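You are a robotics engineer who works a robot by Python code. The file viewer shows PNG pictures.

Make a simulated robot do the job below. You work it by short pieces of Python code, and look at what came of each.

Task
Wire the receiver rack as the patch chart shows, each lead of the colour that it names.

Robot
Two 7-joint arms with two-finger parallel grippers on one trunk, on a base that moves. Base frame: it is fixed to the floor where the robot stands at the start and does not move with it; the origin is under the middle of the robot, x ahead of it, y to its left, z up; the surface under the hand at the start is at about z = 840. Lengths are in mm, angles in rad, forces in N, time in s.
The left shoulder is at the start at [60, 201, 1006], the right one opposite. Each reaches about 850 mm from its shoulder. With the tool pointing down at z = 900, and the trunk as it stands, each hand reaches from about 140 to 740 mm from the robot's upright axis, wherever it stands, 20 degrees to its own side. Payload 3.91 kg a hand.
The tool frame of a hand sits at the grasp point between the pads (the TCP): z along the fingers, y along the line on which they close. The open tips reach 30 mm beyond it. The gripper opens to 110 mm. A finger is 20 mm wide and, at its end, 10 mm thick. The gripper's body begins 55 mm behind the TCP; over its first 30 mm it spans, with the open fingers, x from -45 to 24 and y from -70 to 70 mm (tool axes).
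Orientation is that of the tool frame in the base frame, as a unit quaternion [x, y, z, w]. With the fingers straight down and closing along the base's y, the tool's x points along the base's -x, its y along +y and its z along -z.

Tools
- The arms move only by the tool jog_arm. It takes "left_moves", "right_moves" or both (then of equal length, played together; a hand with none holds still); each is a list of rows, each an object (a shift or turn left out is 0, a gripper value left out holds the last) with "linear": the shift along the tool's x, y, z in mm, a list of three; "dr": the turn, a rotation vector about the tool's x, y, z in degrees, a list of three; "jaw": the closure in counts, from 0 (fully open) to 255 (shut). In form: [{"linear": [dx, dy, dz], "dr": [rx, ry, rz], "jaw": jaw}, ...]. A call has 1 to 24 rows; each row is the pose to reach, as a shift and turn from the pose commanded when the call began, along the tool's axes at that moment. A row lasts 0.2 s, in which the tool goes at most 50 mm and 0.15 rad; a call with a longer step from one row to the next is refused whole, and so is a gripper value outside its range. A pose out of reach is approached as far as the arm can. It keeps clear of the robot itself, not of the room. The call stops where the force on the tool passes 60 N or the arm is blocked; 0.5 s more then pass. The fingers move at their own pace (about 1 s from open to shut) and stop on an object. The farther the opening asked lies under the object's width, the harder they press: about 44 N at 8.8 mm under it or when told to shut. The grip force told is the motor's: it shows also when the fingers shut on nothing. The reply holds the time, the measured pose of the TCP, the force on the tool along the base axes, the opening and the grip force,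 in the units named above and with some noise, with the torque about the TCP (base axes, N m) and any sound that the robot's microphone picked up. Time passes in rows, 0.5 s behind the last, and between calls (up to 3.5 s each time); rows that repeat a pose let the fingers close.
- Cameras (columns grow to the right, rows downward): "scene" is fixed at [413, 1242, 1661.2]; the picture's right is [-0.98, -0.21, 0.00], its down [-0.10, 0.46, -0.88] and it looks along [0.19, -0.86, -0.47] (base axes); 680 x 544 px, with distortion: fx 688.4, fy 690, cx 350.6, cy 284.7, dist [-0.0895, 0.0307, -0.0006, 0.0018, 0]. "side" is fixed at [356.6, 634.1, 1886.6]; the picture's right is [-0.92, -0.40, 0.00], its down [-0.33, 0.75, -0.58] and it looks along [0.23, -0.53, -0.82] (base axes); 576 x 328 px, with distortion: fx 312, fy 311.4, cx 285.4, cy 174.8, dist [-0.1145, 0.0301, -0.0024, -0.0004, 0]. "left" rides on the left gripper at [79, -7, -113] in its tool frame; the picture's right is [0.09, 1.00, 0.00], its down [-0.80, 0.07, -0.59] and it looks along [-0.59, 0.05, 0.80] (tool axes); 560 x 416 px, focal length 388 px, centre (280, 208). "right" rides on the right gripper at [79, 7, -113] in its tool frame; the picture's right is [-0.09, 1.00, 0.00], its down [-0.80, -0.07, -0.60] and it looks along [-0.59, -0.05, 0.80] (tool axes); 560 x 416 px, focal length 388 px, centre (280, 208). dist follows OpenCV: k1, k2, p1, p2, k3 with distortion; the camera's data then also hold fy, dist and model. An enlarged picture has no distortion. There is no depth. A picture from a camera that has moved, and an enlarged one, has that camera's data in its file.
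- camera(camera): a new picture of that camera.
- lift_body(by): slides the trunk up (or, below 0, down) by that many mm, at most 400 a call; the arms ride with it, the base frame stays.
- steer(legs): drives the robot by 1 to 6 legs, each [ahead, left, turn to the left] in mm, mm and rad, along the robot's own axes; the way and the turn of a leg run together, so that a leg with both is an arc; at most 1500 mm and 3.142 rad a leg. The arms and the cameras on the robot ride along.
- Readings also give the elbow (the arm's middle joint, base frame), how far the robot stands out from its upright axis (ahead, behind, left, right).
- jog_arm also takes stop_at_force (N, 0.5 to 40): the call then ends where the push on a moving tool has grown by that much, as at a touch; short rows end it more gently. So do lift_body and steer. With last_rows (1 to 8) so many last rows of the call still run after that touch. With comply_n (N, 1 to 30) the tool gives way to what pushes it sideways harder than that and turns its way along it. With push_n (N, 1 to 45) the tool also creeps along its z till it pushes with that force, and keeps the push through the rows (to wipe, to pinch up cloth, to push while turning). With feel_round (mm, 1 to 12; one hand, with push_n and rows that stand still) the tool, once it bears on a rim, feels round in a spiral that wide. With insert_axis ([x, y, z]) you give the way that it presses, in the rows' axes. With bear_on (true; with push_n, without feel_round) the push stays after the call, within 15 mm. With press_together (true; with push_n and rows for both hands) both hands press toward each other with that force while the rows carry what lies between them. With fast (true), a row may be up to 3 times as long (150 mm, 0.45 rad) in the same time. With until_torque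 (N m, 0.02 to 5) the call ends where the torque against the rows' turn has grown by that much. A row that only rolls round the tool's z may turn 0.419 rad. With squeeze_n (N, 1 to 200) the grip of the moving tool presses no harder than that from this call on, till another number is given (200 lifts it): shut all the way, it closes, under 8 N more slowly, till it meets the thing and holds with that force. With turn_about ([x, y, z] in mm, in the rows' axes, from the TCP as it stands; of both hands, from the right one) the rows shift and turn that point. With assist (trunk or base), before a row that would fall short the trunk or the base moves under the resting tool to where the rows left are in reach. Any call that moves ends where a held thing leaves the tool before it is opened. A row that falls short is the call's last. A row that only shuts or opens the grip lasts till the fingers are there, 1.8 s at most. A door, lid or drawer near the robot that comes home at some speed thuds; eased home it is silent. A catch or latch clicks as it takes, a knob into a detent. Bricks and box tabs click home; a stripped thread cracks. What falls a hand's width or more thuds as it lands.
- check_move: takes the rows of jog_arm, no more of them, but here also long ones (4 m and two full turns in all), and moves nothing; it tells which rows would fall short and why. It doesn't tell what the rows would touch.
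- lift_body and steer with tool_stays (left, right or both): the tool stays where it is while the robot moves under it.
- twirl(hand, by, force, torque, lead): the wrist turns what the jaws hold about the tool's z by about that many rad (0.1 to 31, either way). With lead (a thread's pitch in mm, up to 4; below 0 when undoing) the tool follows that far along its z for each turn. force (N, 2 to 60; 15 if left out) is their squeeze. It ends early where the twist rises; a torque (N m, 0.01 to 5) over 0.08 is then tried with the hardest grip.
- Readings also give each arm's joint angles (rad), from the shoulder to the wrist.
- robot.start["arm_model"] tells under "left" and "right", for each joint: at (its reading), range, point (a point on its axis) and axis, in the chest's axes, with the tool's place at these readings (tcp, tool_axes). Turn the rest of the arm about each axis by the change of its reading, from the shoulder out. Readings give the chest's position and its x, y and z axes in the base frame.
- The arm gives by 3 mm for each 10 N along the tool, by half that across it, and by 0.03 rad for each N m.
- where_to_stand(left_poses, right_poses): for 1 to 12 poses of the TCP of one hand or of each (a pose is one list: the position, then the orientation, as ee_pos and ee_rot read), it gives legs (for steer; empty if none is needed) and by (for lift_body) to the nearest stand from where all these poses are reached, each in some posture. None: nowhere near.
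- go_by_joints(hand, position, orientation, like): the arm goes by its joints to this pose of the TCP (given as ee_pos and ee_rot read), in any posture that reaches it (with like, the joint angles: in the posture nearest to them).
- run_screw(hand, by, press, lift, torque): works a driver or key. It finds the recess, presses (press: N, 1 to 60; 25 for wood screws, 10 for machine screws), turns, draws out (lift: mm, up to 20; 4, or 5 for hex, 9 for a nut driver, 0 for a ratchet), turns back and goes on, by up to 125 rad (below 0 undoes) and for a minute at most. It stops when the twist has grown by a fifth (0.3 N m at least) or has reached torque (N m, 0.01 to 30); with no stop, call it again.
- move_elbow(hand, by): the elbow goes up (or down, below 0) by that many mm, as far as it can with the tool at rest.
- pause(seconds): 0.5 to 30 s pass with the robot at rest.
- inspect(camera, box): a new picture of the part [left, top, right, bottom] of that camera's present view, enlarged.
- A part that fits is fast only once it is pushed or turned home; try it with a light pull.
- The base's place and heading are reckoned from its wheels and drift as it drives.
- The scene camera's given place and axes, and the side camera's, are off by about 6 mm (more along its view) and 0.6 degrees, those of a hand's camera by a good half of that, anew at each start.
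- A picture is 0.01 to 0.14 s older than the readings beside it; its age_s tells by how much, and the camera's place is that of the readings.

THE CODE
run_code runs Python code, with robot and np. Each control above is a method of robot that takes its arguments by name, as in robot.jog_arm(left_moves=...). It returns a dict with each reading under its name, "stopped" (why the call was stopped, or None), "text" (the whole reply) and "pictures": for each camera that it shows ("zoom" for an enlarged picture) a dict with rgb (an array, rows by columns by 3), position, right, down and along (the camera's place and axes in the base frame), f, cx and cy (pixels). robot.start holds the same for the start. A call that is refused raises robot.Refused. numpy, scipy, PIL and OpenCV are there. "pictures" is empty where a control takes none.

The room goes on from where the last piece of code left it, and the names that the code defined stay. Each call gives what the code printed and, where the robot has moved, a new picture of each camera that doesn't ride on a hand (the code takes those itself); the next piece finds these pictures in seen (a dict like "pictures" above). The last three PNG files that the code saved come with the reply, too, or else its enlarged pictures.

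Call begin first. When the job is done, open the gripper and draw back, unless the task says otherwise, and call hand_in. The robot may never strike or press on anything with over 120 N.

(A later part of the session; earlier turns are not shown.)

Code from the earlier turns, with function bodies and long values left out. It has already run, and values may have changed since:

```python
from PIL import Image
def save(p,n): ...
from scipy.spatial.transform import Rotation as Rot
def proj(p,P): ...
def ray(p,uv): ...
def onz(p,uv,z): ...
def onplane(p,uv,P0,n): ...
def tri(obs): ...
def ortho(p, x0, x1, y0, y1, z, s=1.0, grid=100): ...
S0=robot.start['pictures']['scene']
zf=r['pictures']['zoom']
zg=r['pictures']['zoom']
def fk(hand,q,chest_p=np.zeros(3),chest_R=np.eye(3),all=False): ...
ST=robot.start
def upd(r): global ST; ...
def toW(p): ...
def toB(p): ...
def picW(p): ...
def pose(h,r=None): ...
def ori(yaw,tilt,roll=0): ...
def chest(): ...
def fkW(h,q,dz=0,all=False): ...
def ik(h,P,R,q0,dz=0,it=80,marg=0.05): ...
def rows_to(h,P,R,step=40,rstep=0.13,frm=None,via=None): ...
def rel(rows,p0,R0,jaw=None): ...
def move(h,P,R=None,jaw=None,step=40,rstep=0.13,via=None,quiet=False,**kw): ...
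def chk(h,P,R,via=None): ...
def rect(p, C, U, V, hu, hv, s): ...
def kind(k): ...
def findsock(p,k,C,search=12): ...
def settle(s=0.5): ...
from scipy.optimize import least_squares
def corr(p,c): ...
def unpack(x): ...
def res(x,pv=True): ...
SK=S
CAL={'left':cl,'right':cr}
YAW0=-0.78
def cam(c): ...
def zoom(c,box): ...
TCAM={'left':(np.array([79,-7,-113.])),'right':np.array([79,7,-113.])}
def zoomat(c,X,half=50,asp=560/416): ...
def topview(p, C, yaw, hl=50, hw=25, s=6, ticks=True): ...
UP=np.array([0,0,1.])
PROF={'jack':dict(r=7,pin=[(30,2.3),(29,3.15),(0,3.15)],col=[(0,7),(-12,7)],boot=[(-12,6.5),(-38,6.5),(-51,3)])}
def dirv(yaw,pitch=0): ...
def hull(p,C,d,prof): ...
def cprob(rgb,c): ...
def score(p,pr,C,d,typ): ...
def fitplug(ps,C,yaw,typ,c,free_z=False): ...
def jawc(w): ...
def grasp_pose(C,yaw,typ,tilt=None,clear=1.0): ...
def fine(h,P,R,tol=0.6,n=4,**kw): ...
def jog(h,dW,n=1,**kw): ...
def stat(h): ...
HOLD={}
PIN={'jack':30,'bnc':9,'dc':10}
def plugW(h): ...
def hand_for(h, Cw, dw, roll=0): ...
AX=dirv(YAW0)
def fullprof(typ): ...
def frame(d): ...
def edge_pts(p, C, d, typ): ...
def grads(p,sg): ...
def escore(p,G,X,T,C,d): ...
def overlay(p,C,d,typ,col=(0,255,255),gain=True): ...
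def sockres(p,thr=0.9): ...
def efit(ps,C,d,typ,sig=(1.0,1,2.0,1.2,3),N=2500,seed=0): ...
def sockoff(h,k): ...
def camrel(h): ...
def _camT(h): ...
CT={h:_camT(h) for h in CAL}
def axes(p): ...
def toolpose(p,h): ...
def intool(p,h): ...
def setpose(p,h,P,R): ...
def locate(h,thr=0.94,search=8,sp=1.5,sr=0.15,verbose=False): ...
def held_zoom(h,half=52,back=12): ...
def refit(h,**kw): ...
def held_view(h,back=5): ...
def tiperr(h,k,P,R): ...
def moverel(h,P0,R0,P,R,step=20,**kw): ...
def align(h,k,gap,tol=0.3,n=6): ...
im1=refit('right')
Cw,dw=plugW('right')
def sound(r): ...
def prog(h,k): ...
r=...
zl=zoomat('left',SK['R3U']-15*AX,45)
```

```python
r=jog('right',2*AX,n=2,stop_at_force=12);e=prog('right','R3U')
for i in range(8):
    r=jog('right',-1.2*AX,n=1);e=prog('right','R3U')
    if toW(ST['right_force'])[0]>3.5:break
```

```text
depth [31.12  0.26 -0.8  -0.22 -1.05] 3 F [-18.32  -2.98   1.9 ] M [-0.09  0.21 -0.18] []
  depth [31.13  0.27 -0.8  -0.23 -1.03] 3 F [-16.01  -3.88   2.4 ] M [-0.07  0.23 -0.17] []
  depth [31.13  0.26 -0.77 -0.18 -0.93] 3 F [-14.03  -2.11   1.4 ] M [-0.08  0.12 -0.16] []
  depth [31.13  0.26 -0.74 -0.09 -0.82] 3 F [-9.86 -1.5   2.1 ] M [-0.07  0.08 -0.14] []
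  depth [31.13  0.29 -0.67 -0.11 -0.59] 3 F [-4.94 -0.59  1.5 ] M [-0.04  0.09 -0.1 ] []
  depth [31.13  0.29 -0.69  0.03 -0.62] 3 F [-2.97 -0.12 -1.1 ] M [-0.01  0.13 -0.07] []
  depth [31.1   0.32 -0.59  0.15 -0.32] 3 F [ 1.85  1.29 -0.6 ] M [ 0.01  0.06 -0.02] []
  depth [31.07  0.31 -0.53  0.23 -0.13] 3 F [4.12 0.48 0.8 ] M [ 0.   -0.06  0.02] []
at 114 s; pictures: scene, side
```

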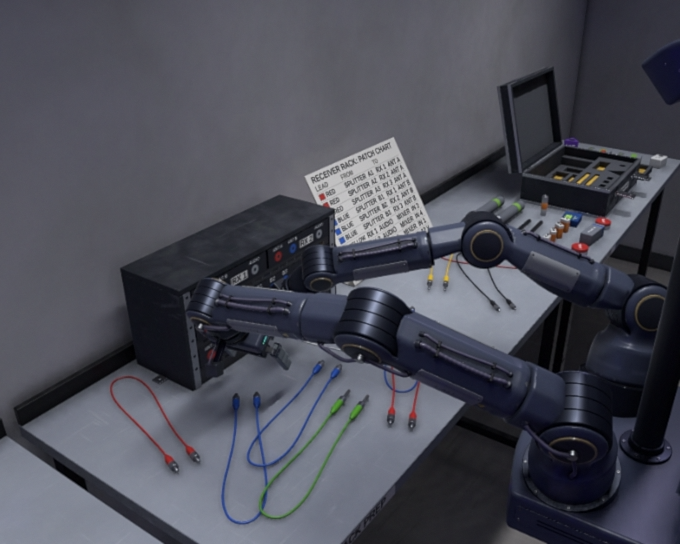

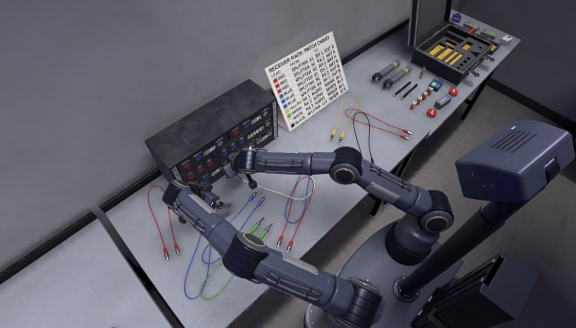

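```python
DONE={'R3U':'white'}
def release(h,w=22,back=45):
    jog(h,[0,0,0],jaw=jawc(w),hold=1);p,R=pose(h)
    r=jog(h,-back*R[:,2],n=4,stop_at_force=8);stat(h);HOLD.pop(h,None)
jog('right',1.2*AX);release('right')
zl=zoomat('left',SK['R3U']-25*AX,55)
move('left',[600,600,1050],ori(-40,25));move('left',[330,600,1120],ori(0,5))
move('right',[660,225,940],ori(15,20),jaw=jawc(32));
p=cam('right');Image.fromarray(np.hstack([zl['rgb'],p['rgb']])).save('a.png')
```

```text
right [726.84 372.61 953.1 ] F [0.32 0.02 0.1 ] M [0.01 0.02 0.01] w 22.3 g 0.0
left at [ 600.35  601.6  1047.2 ] err [ 0.35  1.6  -2.8 ] rot err 0.27 F [0.5  0.09 0.8 ] w 110.1
left at [ 330.77  597.73 1121.4 ] err [ 0.77 -2.27  1.4 ] rot err 0.44 F [ 0.11 -0.28 -0.7 ] w 110.1
right at [661.87 225.89 940.2 ] err [1.87 0.89 0.2 ] rot err 0.50 F [ 0.21 -0.78  0.7 ] w 32.2
at 122 s; pictures: scene, side, a.png
```

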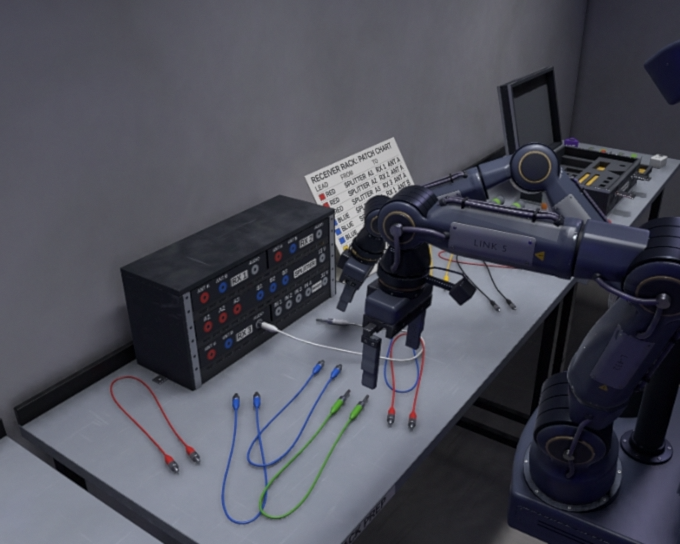

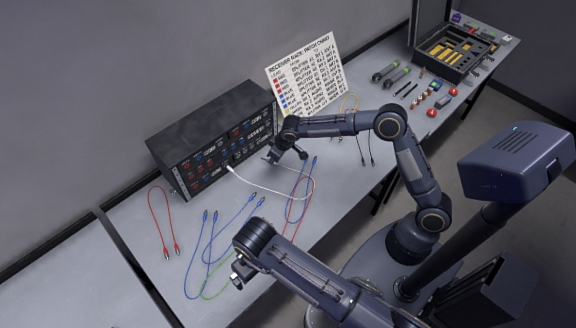

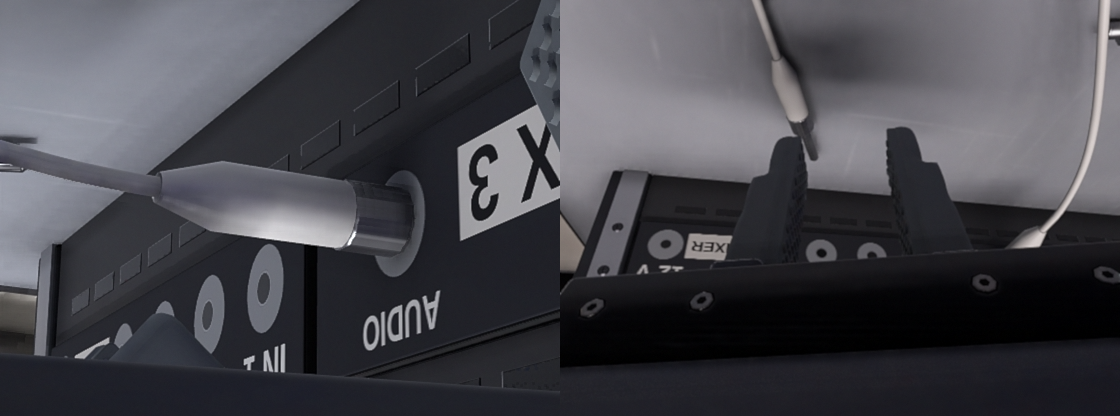

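```python
ZT=839.6
def guess(p,tip,rear,typ):
    z=ZT+PROF[typ]['r'];a=onz(p,tip,z);b=onz(p,rear,z);d=(a-b)/np.linalg.norm(a-b);L=PIN[typ]-PROF[typ]['boot'][-1][0]
    C=(a+b)/2+d*(L/2-PIN[typ]);yaw=np.degrees(np.arctan2(d[1],d[0]));print('guess',C,round(yaw,1),'len',round(np.linalg.norm(a-b),1),L);return C,yaw
def yawof(d):return float(np.degrees(np.arctan2(d[1],d[0])))
PK={}
def look(h,C,d,typ,sig=(3,2.5,0.7,3,1.5),half=62):
    mid=(PIN[typ]+PROF[typ]['boot'][-1][0])/2
    z=zoomat(h,C+mid*d,half);C2,d2=efit([z],C,d,typ,sig=sig,N=4000);PK[h]=dict(C=C2,d=d2,typ=typ,pose=toolpose(z,h));print('plug',C2,round(yawof(d2),1))
    return np.hstack([cam(h)['rgb'],overlay(z,C2,d2,typ)])
def hover(h,C,yaw,typ,tilt=40,up=38,w=32,**kw):
    P,R=grasp_pose(C,yaw,typ,tilt);move(h,P+up*UP-8*dirv(yaw),R,jaw=jawc(w),quiet=True,**kw)
    return look(h,np.array(C,float),dirv(yaw),typ)
C,yaw=guess(p,(254,158),(217,60),'jack')
Image.fromarray(hover('right',C,yaw,'jack')).save('a.png')
```

```text
guess [723.   214.48 846.6 ] 21.1 len 76.7 81
efit d(along,side,up,yaw,pitch) [-0.41 -0.37  0.19 -0.36 -1.01] score 0.36
plug [722.78 213.88 846.47] 20.7
at 123 s; pictures: scene, side, a.png
```

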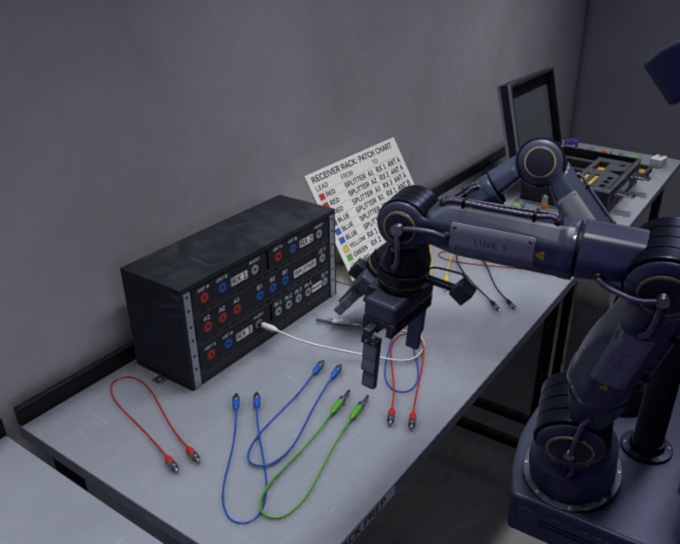

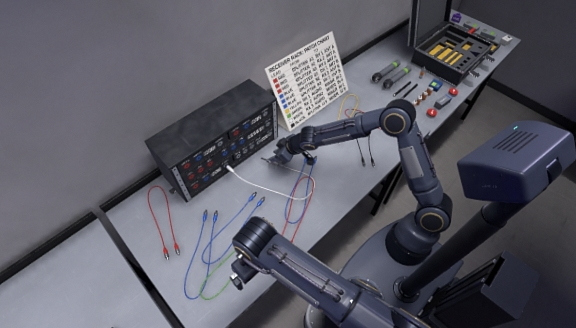

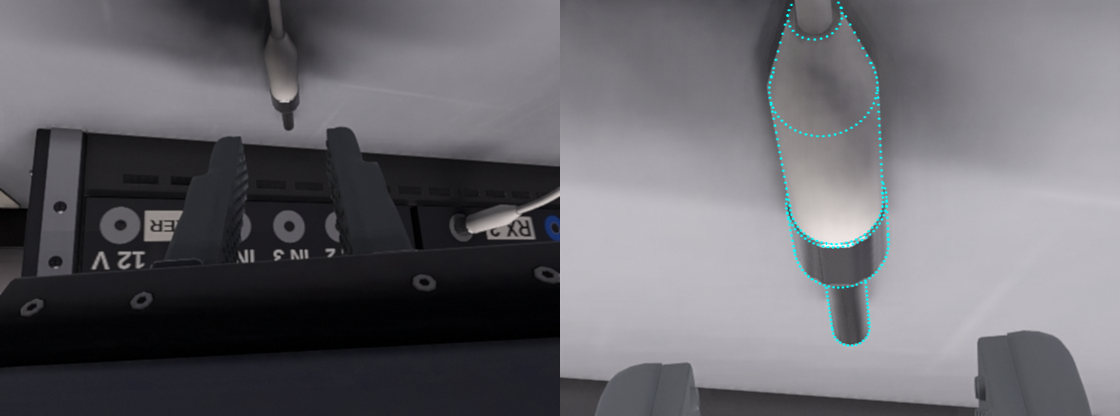

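```python
def grab(h,tilt=40,lift=45):
    k=PK[h];C,d,typ=k['C'],k['d'],k['typ'];P0,R0=k['pose'];yaw=yawof(d)
    P,R=grasp_pose(C,yaw,typ,tilt,clear=0);P[2]+=C[2]-(ZT+PROF[typ]['r'])
    rows=rows_to(h,P+5*UP,R,12,0.08,frm=(P0,R0),via=[(np.r_[P[:2],max(P0[2]-12,P[2]+18)],R)])
    r=upd(robot.jog_arm(**{h+'_moves':rel(rows,P0,R0)},stop_at_force=5))
    if r['stopped']:print('touched early');stat(h);return False
    r=upd(robot.jog_arm(**{h+'_moves':rel([(P+(5-i)*UP,R) for i in range(1,11)],P+5*UP,R)},stop_at_force=2.5)) if True else None
    print('touch' if r['stopped'] else 'NO TOUCH',pose(h)[0]-P)
    if abs(pose(h)[0][2]-P[2])>4:return False
    jog(h,[0,0,0.6]);jog(h,[0,0,0],jaw=255,hold=1);stat(h)
    Pg=P+0.3*UP;HOLD[h]=dict(C=R.T@(C-Pg),d=R.T@d,typ=typ);HOLD[h]['C'][1]=0.3 if h=='right' else 0
    if ST[h+'_grip_width']<8:print('MISSED');return False
    jog(h,[0,0,lift],n=3,stop_at_force=8);stat(h);return True
def bring(h,k,gap=22,via=None,**kw):
    P,R=hand_for(h,SK[k]-(PIN[HOLD[h]['typ']]+gap)*AX,AX);return move(h,P,R,via=via,step=30,rstep=0.1,quiet=True,**kw)
if grab('right'):
    bring('right','IN1');im1=refit('right');align('right','IN1',4)
    Image.fromarray(np.hstack([im1,held_view('right')])).save('a.png')
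```

```text
STOPPED: stopped in row 7 (right hand): the force on the tool changed by as much as was asked; the commanded pose now lies on the row's line, as far along as the tool got
touch [-0.07 -0.19  0.42]
right [687.37 200.17 871.1 ] F [ 0.65  0.26 -1.  ] M [ 0.03  0.   -0.03] w 12.3 g 44.4
right [689.74 200.7  915.3 ] F [-0.3  0.2  0.6] M [ 0.04 -0.01  0.  ] w 12.3 g 43.7
efit d(along,side,up,yaw,pitch) [-0.17  0.1  -0.24  0.02 -0.04] score 0.27
  tip [-22.93  -0.18   0.91  -0.19   0.39] 2
  tip [-3.65 -0.2  -1.46 -0.19 -0.09] 2
  tip [-3.26 -0.2  -0.75 -0.19  0.11] 2
  tip [-3.99 -0.41  0.48 -0.16  0.09] 2
  tip [-4.26 -0.53  0.69 -0.17  0.09] 2
  tip [-4.   -0.2  -0.34 -0.21  0.11] 2
  tip [-3.94  0.18 -0.43 -0.2   0.1 ] 2
at 138 s; pictures: scene, side, a.png
```

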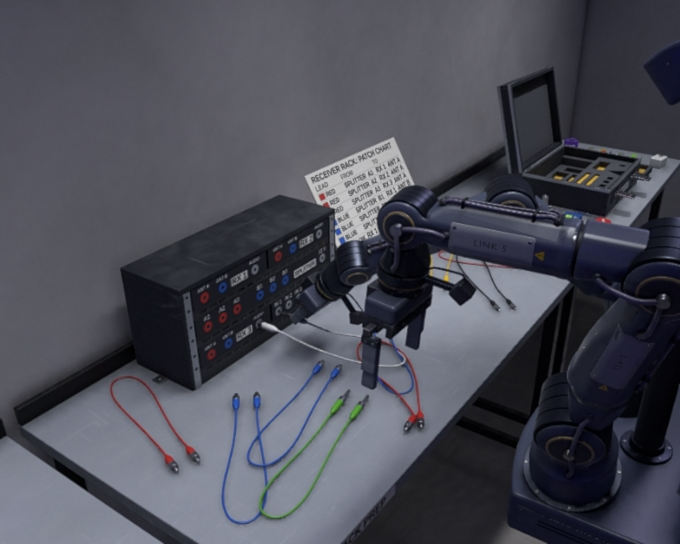

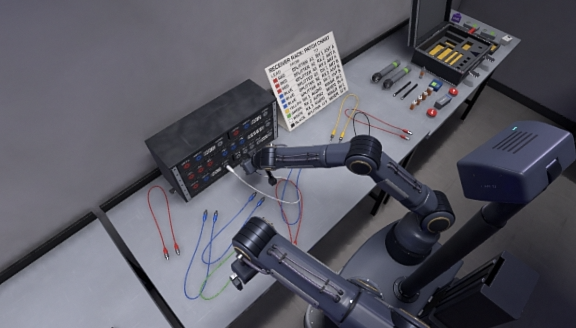

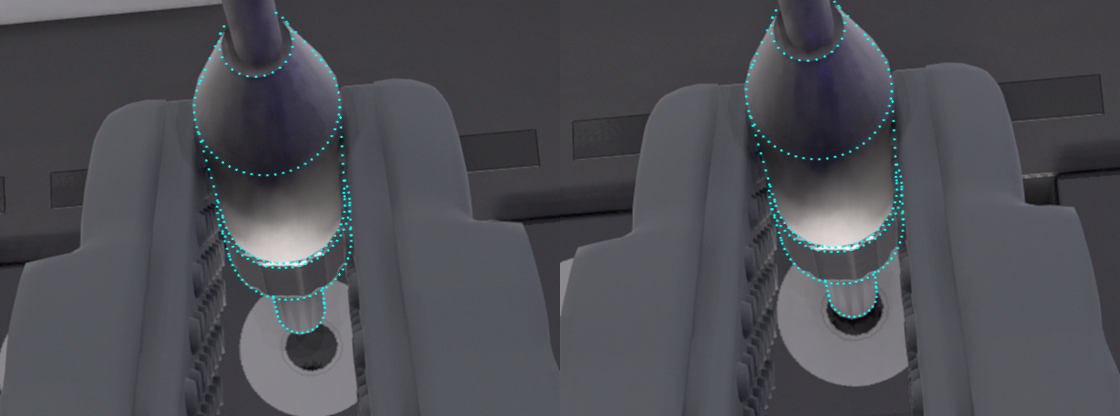

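```python
def insert(h,k,colour,fmax=19):
    typ=HOLD[h]['typ'];L=PIN[typ];e=prog(h,k)
    r=jog(h,(3.5-e[0])*AX,n=6,stop_at_force=5);e=prog(h,k);snap=bool(sound(r))
    if r['stopped'] and e[0]<2.2:print('bears on the rim');return False
    rem=L-e[0]+9;r=jog(h,rem*AX,n=int(min(24,np.ceil(rem/1.3))),stop_at_force=fmax+min(0,toW(ST[h+'_force'])@AX));e=prog(h,k);snap|=bool(sound(r))
    if not snap:print('NO SNAP');return False
    return pulltest(h,k,colour)
def pulltest(h,k,colour):
    d0=tiperr(h,k,*locate(h)[:2])[0]
    for i in range(10):
        f=toW(ST[h+'_force'])@AX
        if f>2.8:break
        jog(h,-np.clip((3.6-f)*0.3,0.6,3)*AX)
        if sound(ST):print(sound(ST))
    e=prog(h,k)
    if e[0]<d0-0.8:print('PULLED OUT');return False
    jog(h,1.2*AX);DONE[k]=colour;return True
if insert('right','IN1','white'):
    release('right');move('right',[600,200,1000],ori(0,25))
save(zoom('scene',[180,250,470,460]),'a.png')
```

```text
depth [-3.94  0.17 -0.43 -0.2   0.1 ] 2 F [ 0.13 -0.06 -0.9 ] M [-0.    0.03  0.  ] []
  depth [ 2.43  0.43  0.34 -0.41  0.3 ] 2 F [-2.13 -0.86  2.5 ] M [-0.07 -0.15 -0.08] []
STOPPED: stopped in row 22 (right hand): the force on the tool changed by as much as was asked; the commanded pose now lies on the row's line, as far along as the tool got
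  depth [27.34  0.19  0.4  -0.55 -0.51] 2 F [-5.92 -1.64  2.7 ] M [-0.04  0.07 -0.03] ['heard: snap']
  depth [26.94  0.3   0.68 -0.42 -0.  ] 2 F [ 5.54 -0.89  1.8 ] M [ 0.   -0.06  0.04] []
right [723.46 308.37 950.8 ] F [0.02 0.22 0.1 ] M [-0.02  0.01 -0.01] w 22.5 g 0.1
right at [600.59 200.59 999.5 ] err [ 0.59  0.59 -0.5 ] rot err 0.35 F [ 0.06 -0.95 -0.2 ] w 22.5
at 151 s; pictures: scene, side, a.png
```

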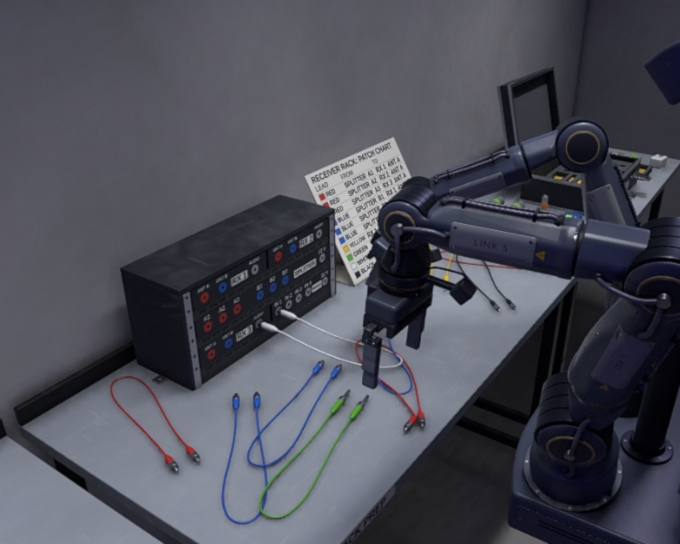

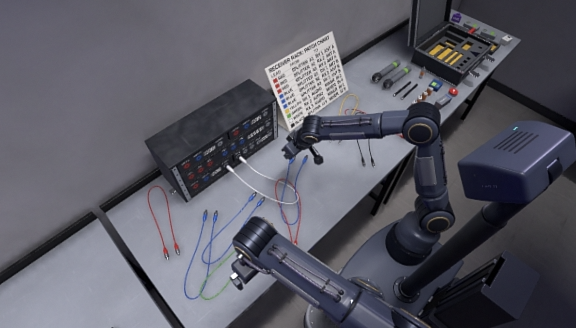

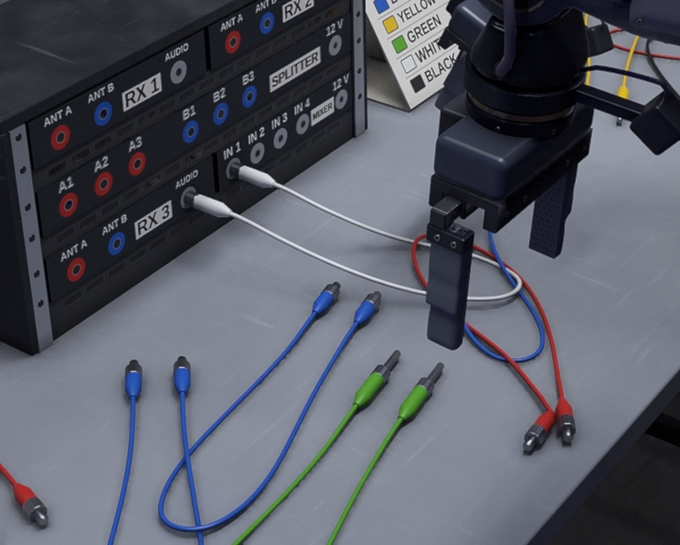

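```python
zs=zoom('scene',[245,295,315,350])
move('right',[560,260,1090],ori(0,-20),jaw=0);a=cam('right')
def topmap(p,n0,n1,t0,t1,s=1.5,z=845):return ortho(p,n0,n1,t0,t1,z,s,50)
zz=zoomat('right',[520,300,845],90)
Image.fromarray(np.hstack([a['rgb'],zz['rgb']])).save('b.png');save(zs,'a.png')
```

```text
right at [ 560.59  255.29 1084.4 ] err [ 0.59 -4.71 -5.6 ] rot err 3.58 F [ 0.34 -0.3   0.3 ] w 110.0
at 153 s; pictures: scene, side, b.png, a.png
```

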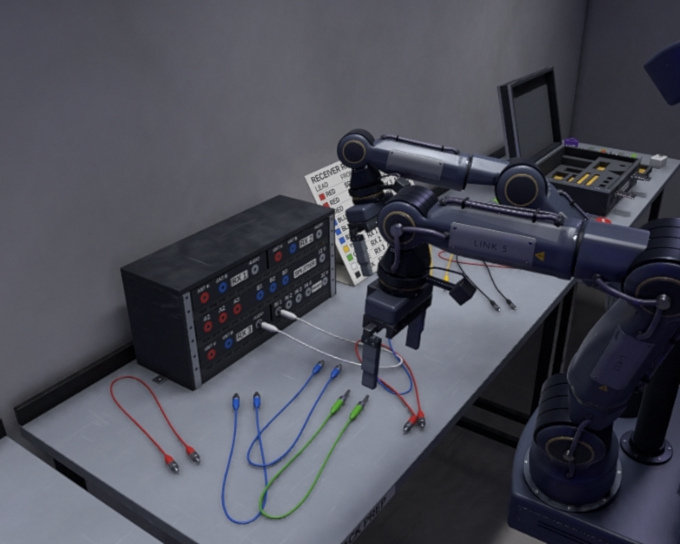

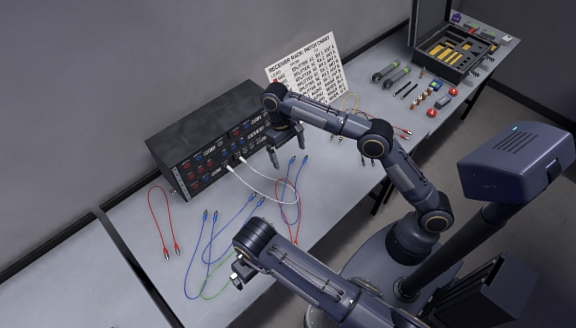

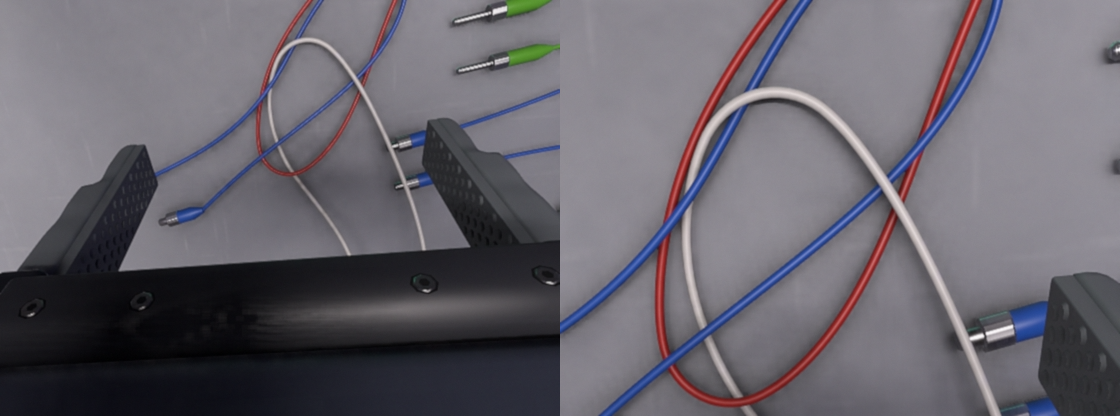

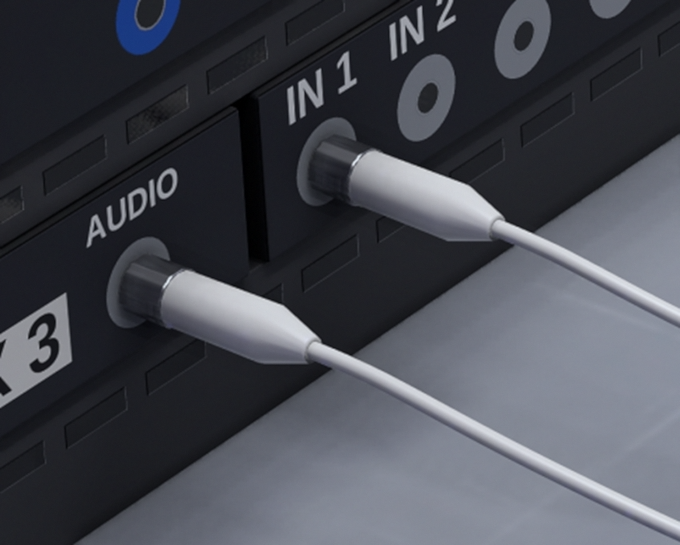

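```python
print('LED at start',tri([(zg,(448,259)),(zf,(232,171))]))
S0w=picW(S0)
print('edge',[onz(S0w,uv,840) for uv in [(345,540),(450,418),(560,290)]])
print('left end',[onz(S0w,uv,840) for uv in [(20,425),(170,540)]])
move('right',[520,60,1060],ori(30,10))
for nm,C,yaw in[('y1',[648,-98,846],113),('y2',[610,-112,846],113),('k1',[440,-70,846],138),('k2',[405,-95,846],140),('r3',[392,-340,846],-158)]:
    P,R=grasp_pose(C,yaw,'jack');print(nm,chk('right',P,R))
```

```text
LED at start (array([176.36,  51.66, 802.93]), [3.67, 3.67])
edge [array([336.65, 709.15, 840.  ]), array([339.71, 359.  , 840.  ]), array([ 341.06, -252.46,  840.  ])]
left end [array([990.28, 838.81, 840.  ]), array([554.29, 862.06, 840.  ])]
right at [ 518.69   59.22 1058.8 ] err [-1.31 -0.78 -1.2 ] rot err 0.28 F [ 0.98 -0.03  0.  ] w 110.0
y1 right hand would fall short: row 1 (row 1: joint 4, 6 at its end (1 is at the shoulder); short by 37.0 mm and 0.192 rad; no clear posture reaches the last pose from here; it does with the base 100.0 mm ahead and 0.0 to the left; it does with the tool turned by [-0.367, -0.297, -0.244] rad about the base axes; with assist the robot looks for a place from which the rows are in reach)
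y2 right hand would fall short: row 1 (row 1: joint 6 at its end (1 is at the shoulder); short by 14.0 mm and 0.07 rad; no clear posture reaches the last pose from here; it does with the base 100.0 mm ahead and 0.0 to the left; it does with the tool turned by [0.0, -0.401, -0.332] rad about the base axes; with assist the robot looks for a place from which the rows are in reach)
k1 every row is in reach
k2 every row is in reach
r3 right hand would fall short: row 1 (row 1: joint 6, 7 at its end (1 is at the shoulder); short by 91.0 mm and 0.628 rad; another posture of the arm reaches the last pose; with assist the robot looks for a place from which the rows are in reach)
at 155 s; pictures: scene, side
```

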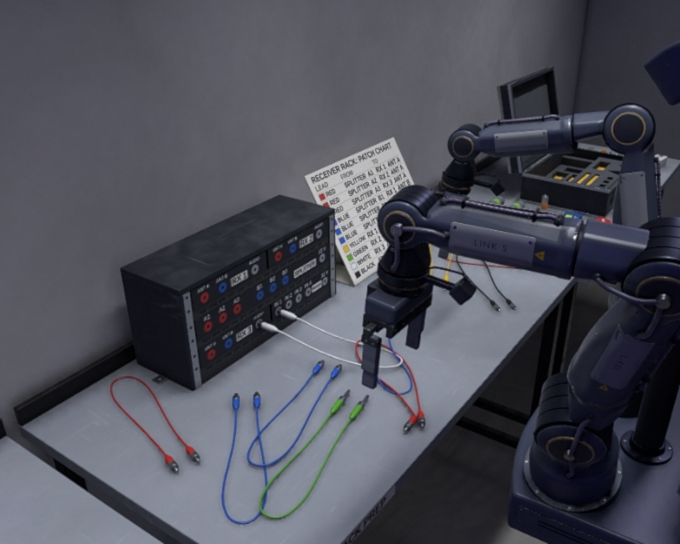

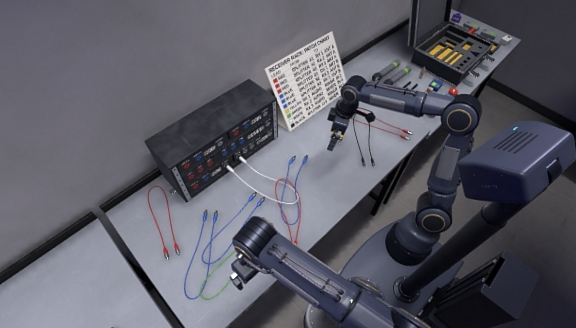

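```python
r=upd(robot.steer(legs=[[70,-70,0]]));print(ST['robot x, y, heading'],chest()[0])
def rereg(h,poses):
    global SK,AX,YAW0
    ob=[]
    for P,yw,tl in poses:
        move(h,P,ori(yw,tl),quiet=True);p=cam(h)
        ob.append((p,[(k,d[0]) for k in SK if k not in DONE and (d:=findsock(p,k,SK[k],14)) and d[1]>0.94]))
    c=np.mean(list(SK.values()),0)
    def T(x):
        R=Rot.from_euler('z',x[2],degrees=True).as_matrix();return {k:c+R@(v-c)+[x[0],x[1],0] for k,v in SK.items()}
    def f(x):
        S=T(x);o=[x[:3]/[10,10,1]]
        for i,(p,l) in enumerate(ob):
            y=x[3+6*i:9+6*i];o+=[y[:3]/0.8,y[3:]/0.08]
            if l:o.append(((proj(corr(p,y),[S[k] for k,_ in l])-[u for _,u in l])/0.15).ravel())
        return np.concatenate(o)
    s=least_squares(f,np.zeros(3+6*len(ob)),loss='soft_l1');print('rack shift',s.x[:3],[len(l) for _,l in ob],'cost',round(s.cost,1))
    SK=T(s.x);YAW0+=s.x[2];AX=dirv(YAW0)
rereg('right',[([650,200,1040],5,42),([660,280,1050],20,45),([660,180,1030],-5,42)])
move('right',[600,-60,1000],ori(80,15));p=cam('right');save(p,'a.png')
```

```text
[164.8, 127.0, -0.38] [ 105.14  181.83 1005.  ]
right at [ 660.22  281.52 1053.  ] err [0.22 1.52 3.  ] rot err 0.32 F [-0.35 -1.    0.8 ] w 110.0
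rack shift [0.17 0.3  0.05] [10, 11, 8] cost 6.0
right at [ 600.35  -60.94 1001.7 ] err [ 0.35 -0.94  1.7 ] rot err 0.50 F [ 0.35 -0.07 -0.2 ] w 110.0
at 164 s; pictures: scene, side, a.png
```

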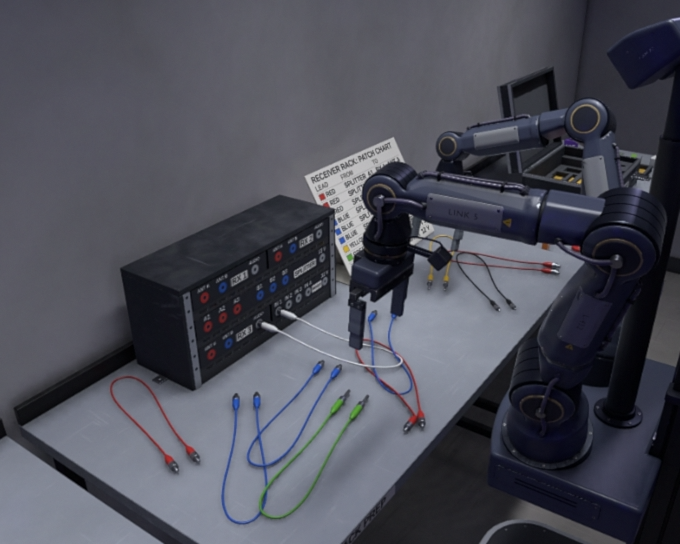

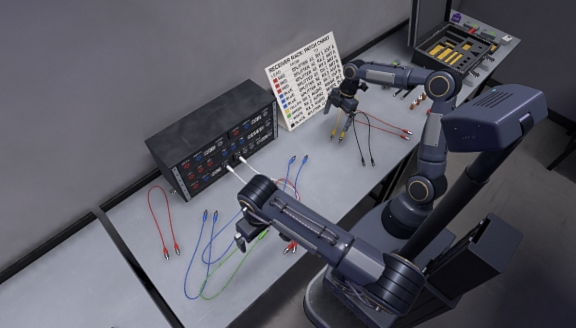

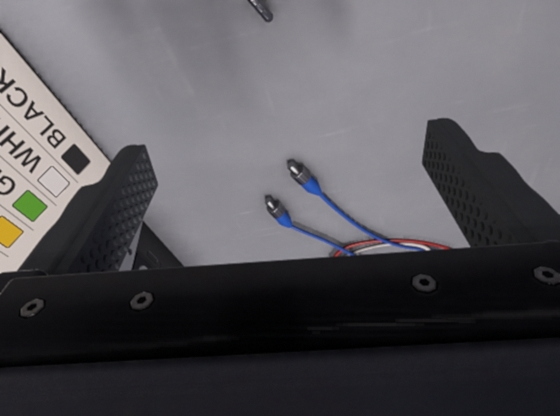

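```python
move('right',[640,-165,960],ori(110,15),jaw=0);p=cam('right');save(p,'a.png')
```

```text
right at [ 639.01 -164.39  956.8 ] err [-0.99  0.61 -3.2 ] rot err 0.21 F [ 0.07 -0.19 -0.6 ] w 110.0
at 166 s; pictures: scene, side, a.png
```

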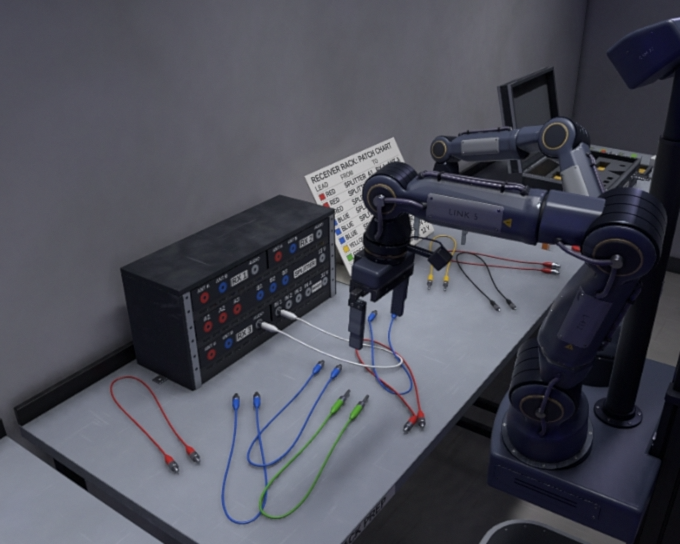

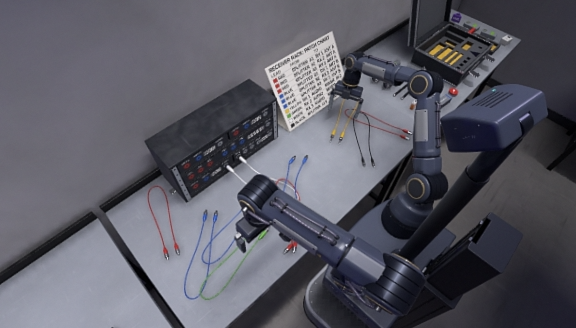

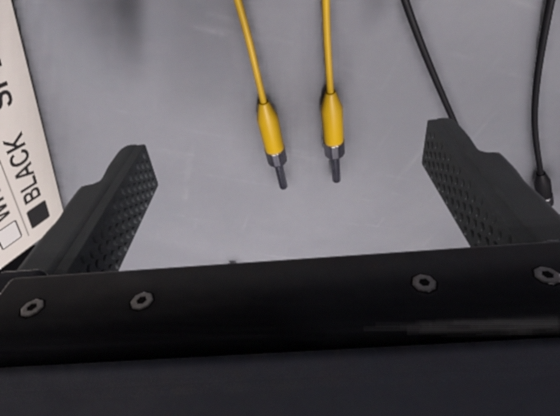

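```python
C,yaw=guess(p,(283,187),(263,102),'jack');P,R=grasp_pose(C,yaw,'jack');t=chk('right',P,R);print(t)
if t.startswith('every'):Image.fromarray(hover('right',C,yaw,'jack')).save('a.png')
```

```text
guess [619.63 -78.65 846.6 ] 114.1 len 77.9 81
every row is in reach
efit d(along,side,up,yaw,pitch) [ 1.75  0.86 -0.13 -0.05 -1.18] score 0.38
plug [618.14 -77.39 846.1 ] 114.1
at 167 s; pictures: scene, side, a.png
```

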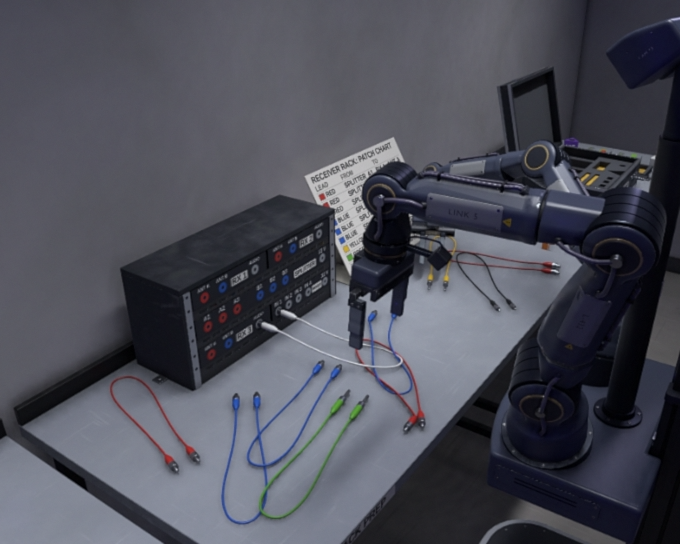

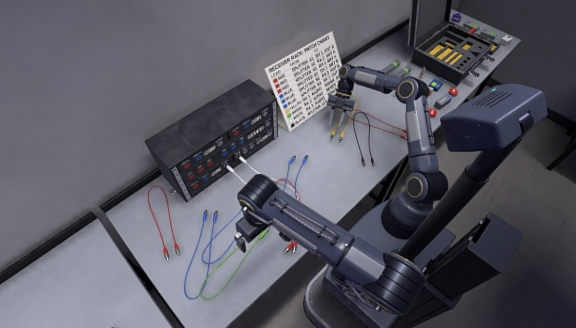

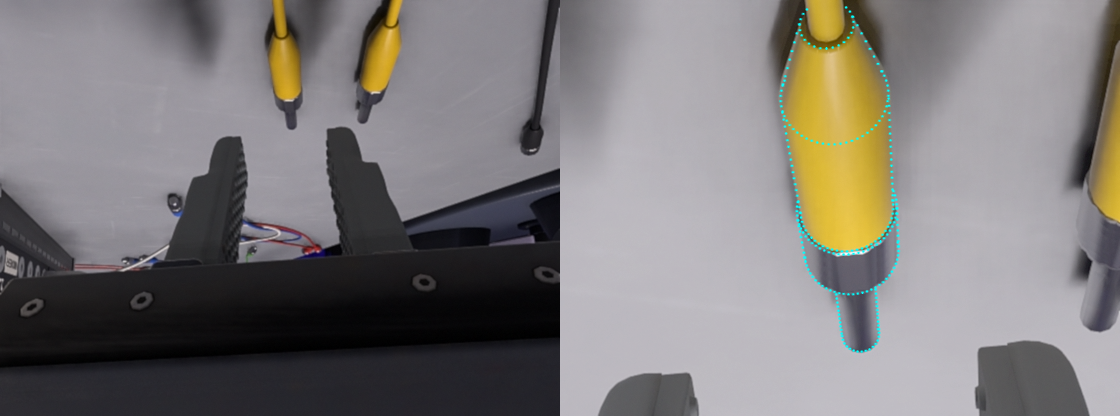

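```python
move('left',[260,760,1120],ori(50,0))
if grab('right',lift=80):
    move('right',[640,60,970],ori(55,40),step=25,rstep=0.08)
save(zoom('scene',[300,200,580,440]),'a.png')
```

```text
left at [ 260.88  762.45 1120.2 ] err [0.88 2.45 0.2 ] rot err 0.17 F [ 0.3 -0.2  0. ] w 110.1
STOPPED: stopped in row 8 (right hand): the force on the tool changed by as much as was asked; the commanded pose now lies on the row's line, as far along as the tool got
touch [ 0.22 -2.03  2.19]
right [ 632.61 -111.97  871.1 ] F [-0.45  0.04  0.5 ] M [ 0.    0.02 -0.01] w 12.2 g 44.2
right [ 632.87 -111.55  949.1 ] F [-0.54  0.54 -0.8 ] M [ 0.02 -0.   -0.02] w 12.2 g 43.6
right at [639.35  59.54 970.5 ] err [-0.65 -0.46  0.5 ] rot err 0.62 F [ 0.52 -0.22  0.2 ] w 12.2
at 182 s; pictures: scene, side, a.png
```

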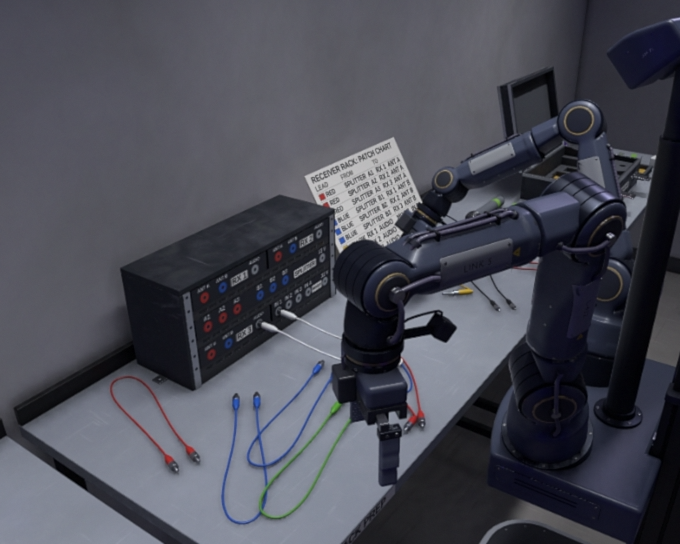

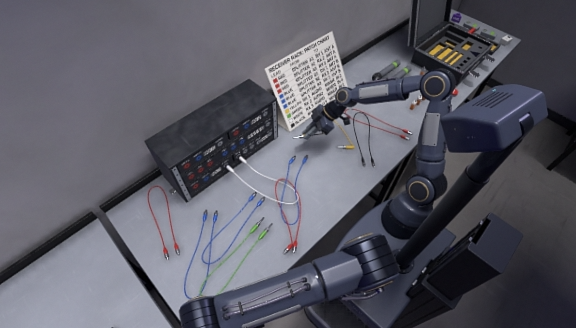

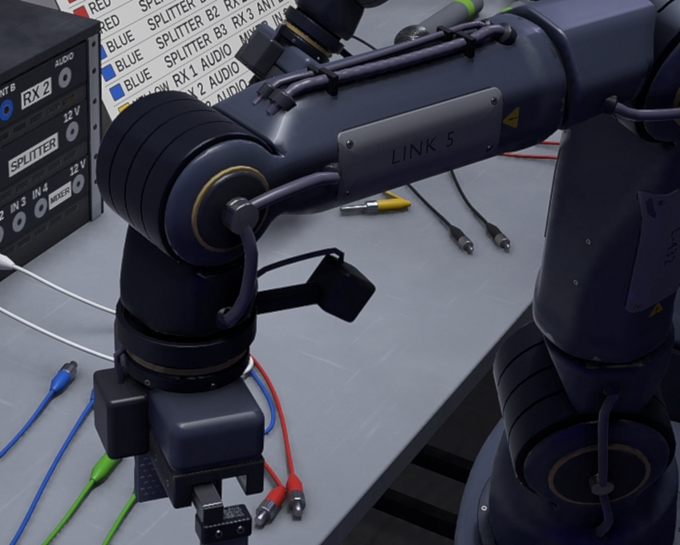

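```python
def parkL():return move('left',[90,790,1080],ori(85,0),quiet=True)
parkL()
bring('right','IN2',gap=45,via=[(np.array([660,190,975.]),ori(15,40))]);stat('right');bring('right','IN2');im1=refit('right');align('right','IN2',4)
Image.fromarray(np.hstack([im1,held_view('right')])).save('a.png')
save(zoom('scene',[280,220,560,440]),'b.png')
```

```text
left at [  86.67  790.53 1081.8 ] err [-3.33  0.53  1.8 ] rot err 0.09 F [0.32 0.02 0.4 ] w 110.1
right [681.11 270.66 917.6 ] F [-0.22 -1.06  0.  ] M [ 0.01  0.01 -0.03] w 12.2 g 44.1
efit d(along,side,up,yaw,pitch) [-0.37  0.15 -1.31  0.2   0.05] score 0.26
  tip [-21.11   0.44  -2.92   0.29  -0.02] 2
  tip [-3.59 -0.23  0.94  0.31  0.11] 2
  tip [-4.07  0.2   0.26  0.32  0.18] 2
  tip [-4.06  0.28  0.26  0.32  0.19] 2
  tip [-4.43 -0.82  0.27  0.4   0.16] 2
  tip [-3.06  0.81 -0.44  0.34  0.11] 2
  tip [-3.14 -0.27  0.59  0.32  0.14] 2
at 192 s; pictures: scene, side, a.png, b.png
```

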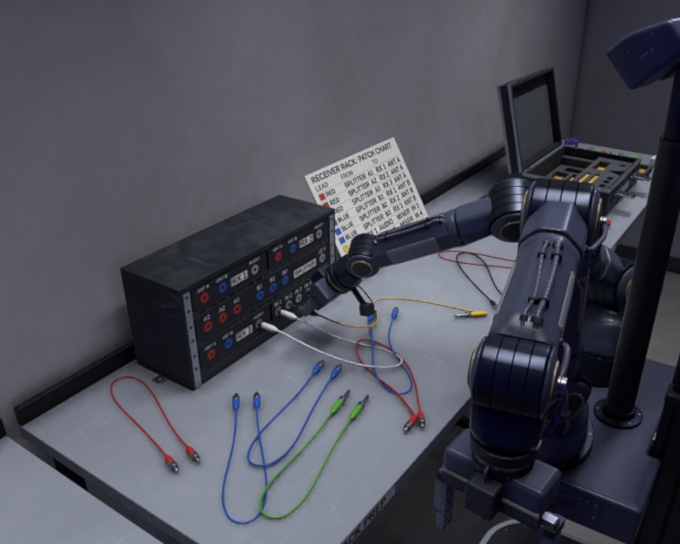

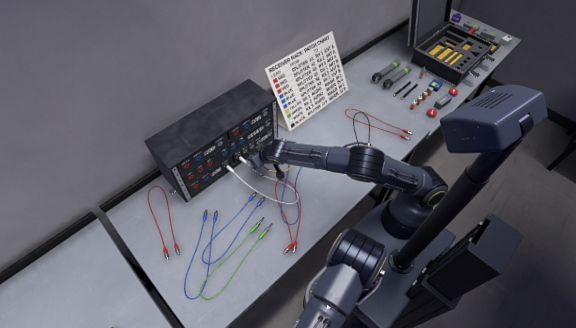

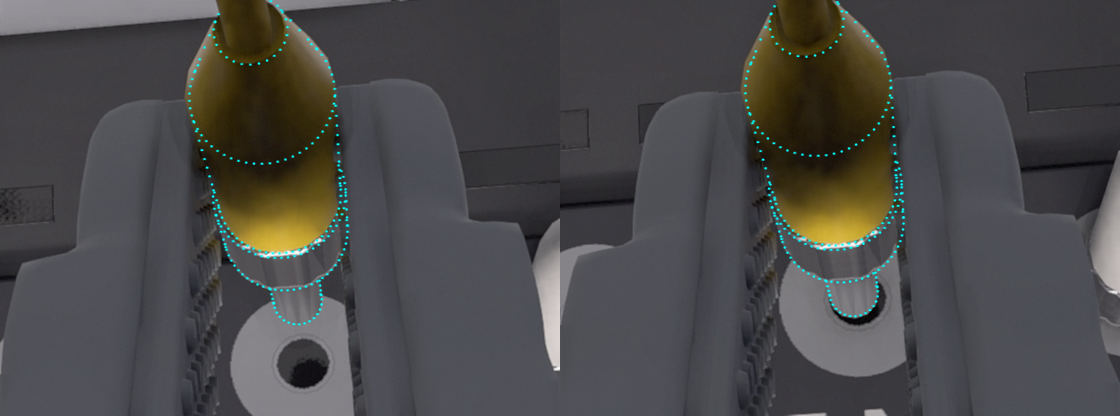

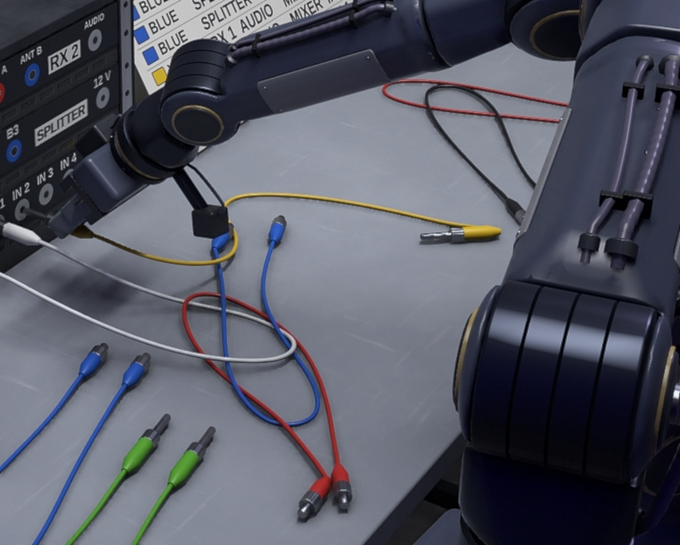

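```python
if insert('right','IN2','yellow'):
    release('right',w=20);move('right',[620,130,1010],ori(0,25))
    save(zoom('scene',[280,220,560,440]),'b.png');save(zoom('scene',[245,285,325,350]),'a.png')
```

```text
depth [-3.15 -0.27  0.59  0.32  0.14] 2 F [-0.04  0.09 -0.4 ] M [0.   0.   0.05] []
  depth [ 3.62 -0.17  0.07  0.32  0.13] 2 F [-0.52 -0.86 -0.9 ] M [ 0.02 -0.    0.02] []
STOPPED: stopped in row 24 (right hand): the force on the tool changed by as much as was asked; the commanded pose now lies on the row's line, as far along as the tool got
  depth [28.04  0.65  0.57 -0.06 -0.67] 1 F [-4.4  -0.05  0.8 ] M [-0.01  0.09  0.  ] ['heard: snap']
  depth [27.21  1.03  0.75  0.14  0.02] 1 F [ 3.78  1.85 -0.5 ] M [ 0.04 -0.    0.07] []
PULLED OUT
at 200 s; pictures: scene, side
```

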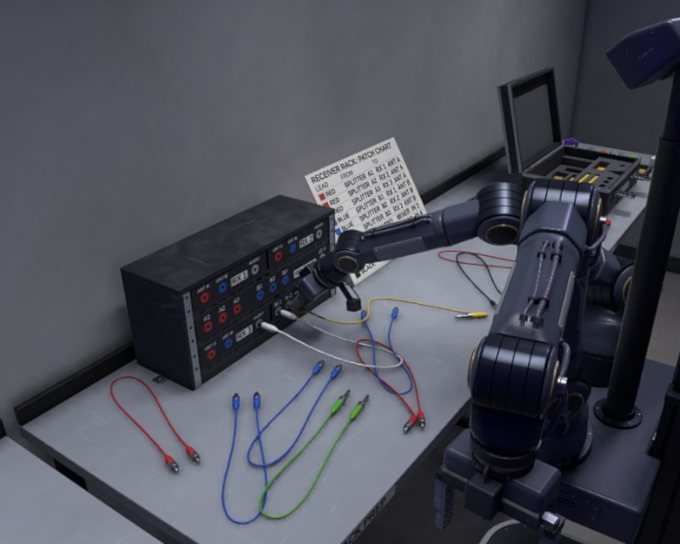

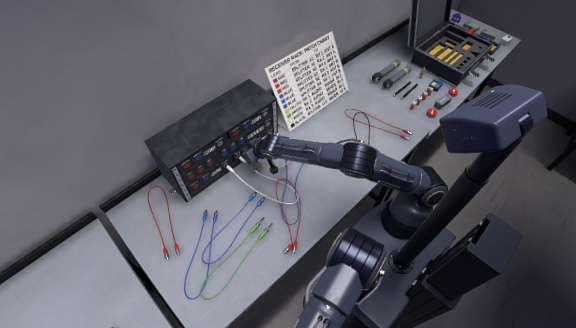

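```python
def to_force(h,f0,n=10):
    for i in range(n):
        f=toW(ST[h+'_force'])@AX
        if abs(f-f0)<1.3 or(f0>0 and f>f0)or(f0<0 and f<f0):break
        jog(h,np.sign(f-f0)*np.clip(abs(f-f0)*0.3,0.6,3)*AX)
        if sound(ST):print(sound(ST))
    return toW(ST[h+'_force'])@AX
za=held_zoom('right',36,-3);print(to_force('right',-16));zb_=held_zoom('right',36,-3);prog('right','IN2');print(to_force('right',4));zc=held_zoom('right',36,-3);prog('right','IN2')
g=lambda z:(255*(z['rgb'][:,130:430]/255.)**0.7).astype(np.uint8)
Image.fromarray(np.hstack([g(za),g(zb_),g(zc)])).save('a.png')
```

```text
-15.552647663123953
  depth [28.37  0.53  0.28 -0.04 -0.9 ] 1 F [-15.56  -0.46   1.1 ] M [-0.03  0.26  0.  ] []
4.719010838373995
  depth [27.97  0.7   0.64  0.14  0.08] 1 F [ 4.75  2.13 -0.2 ] M [ 0.07 -0.01  0.07] []
at 203 s; pictures: scene, side, a.png
```

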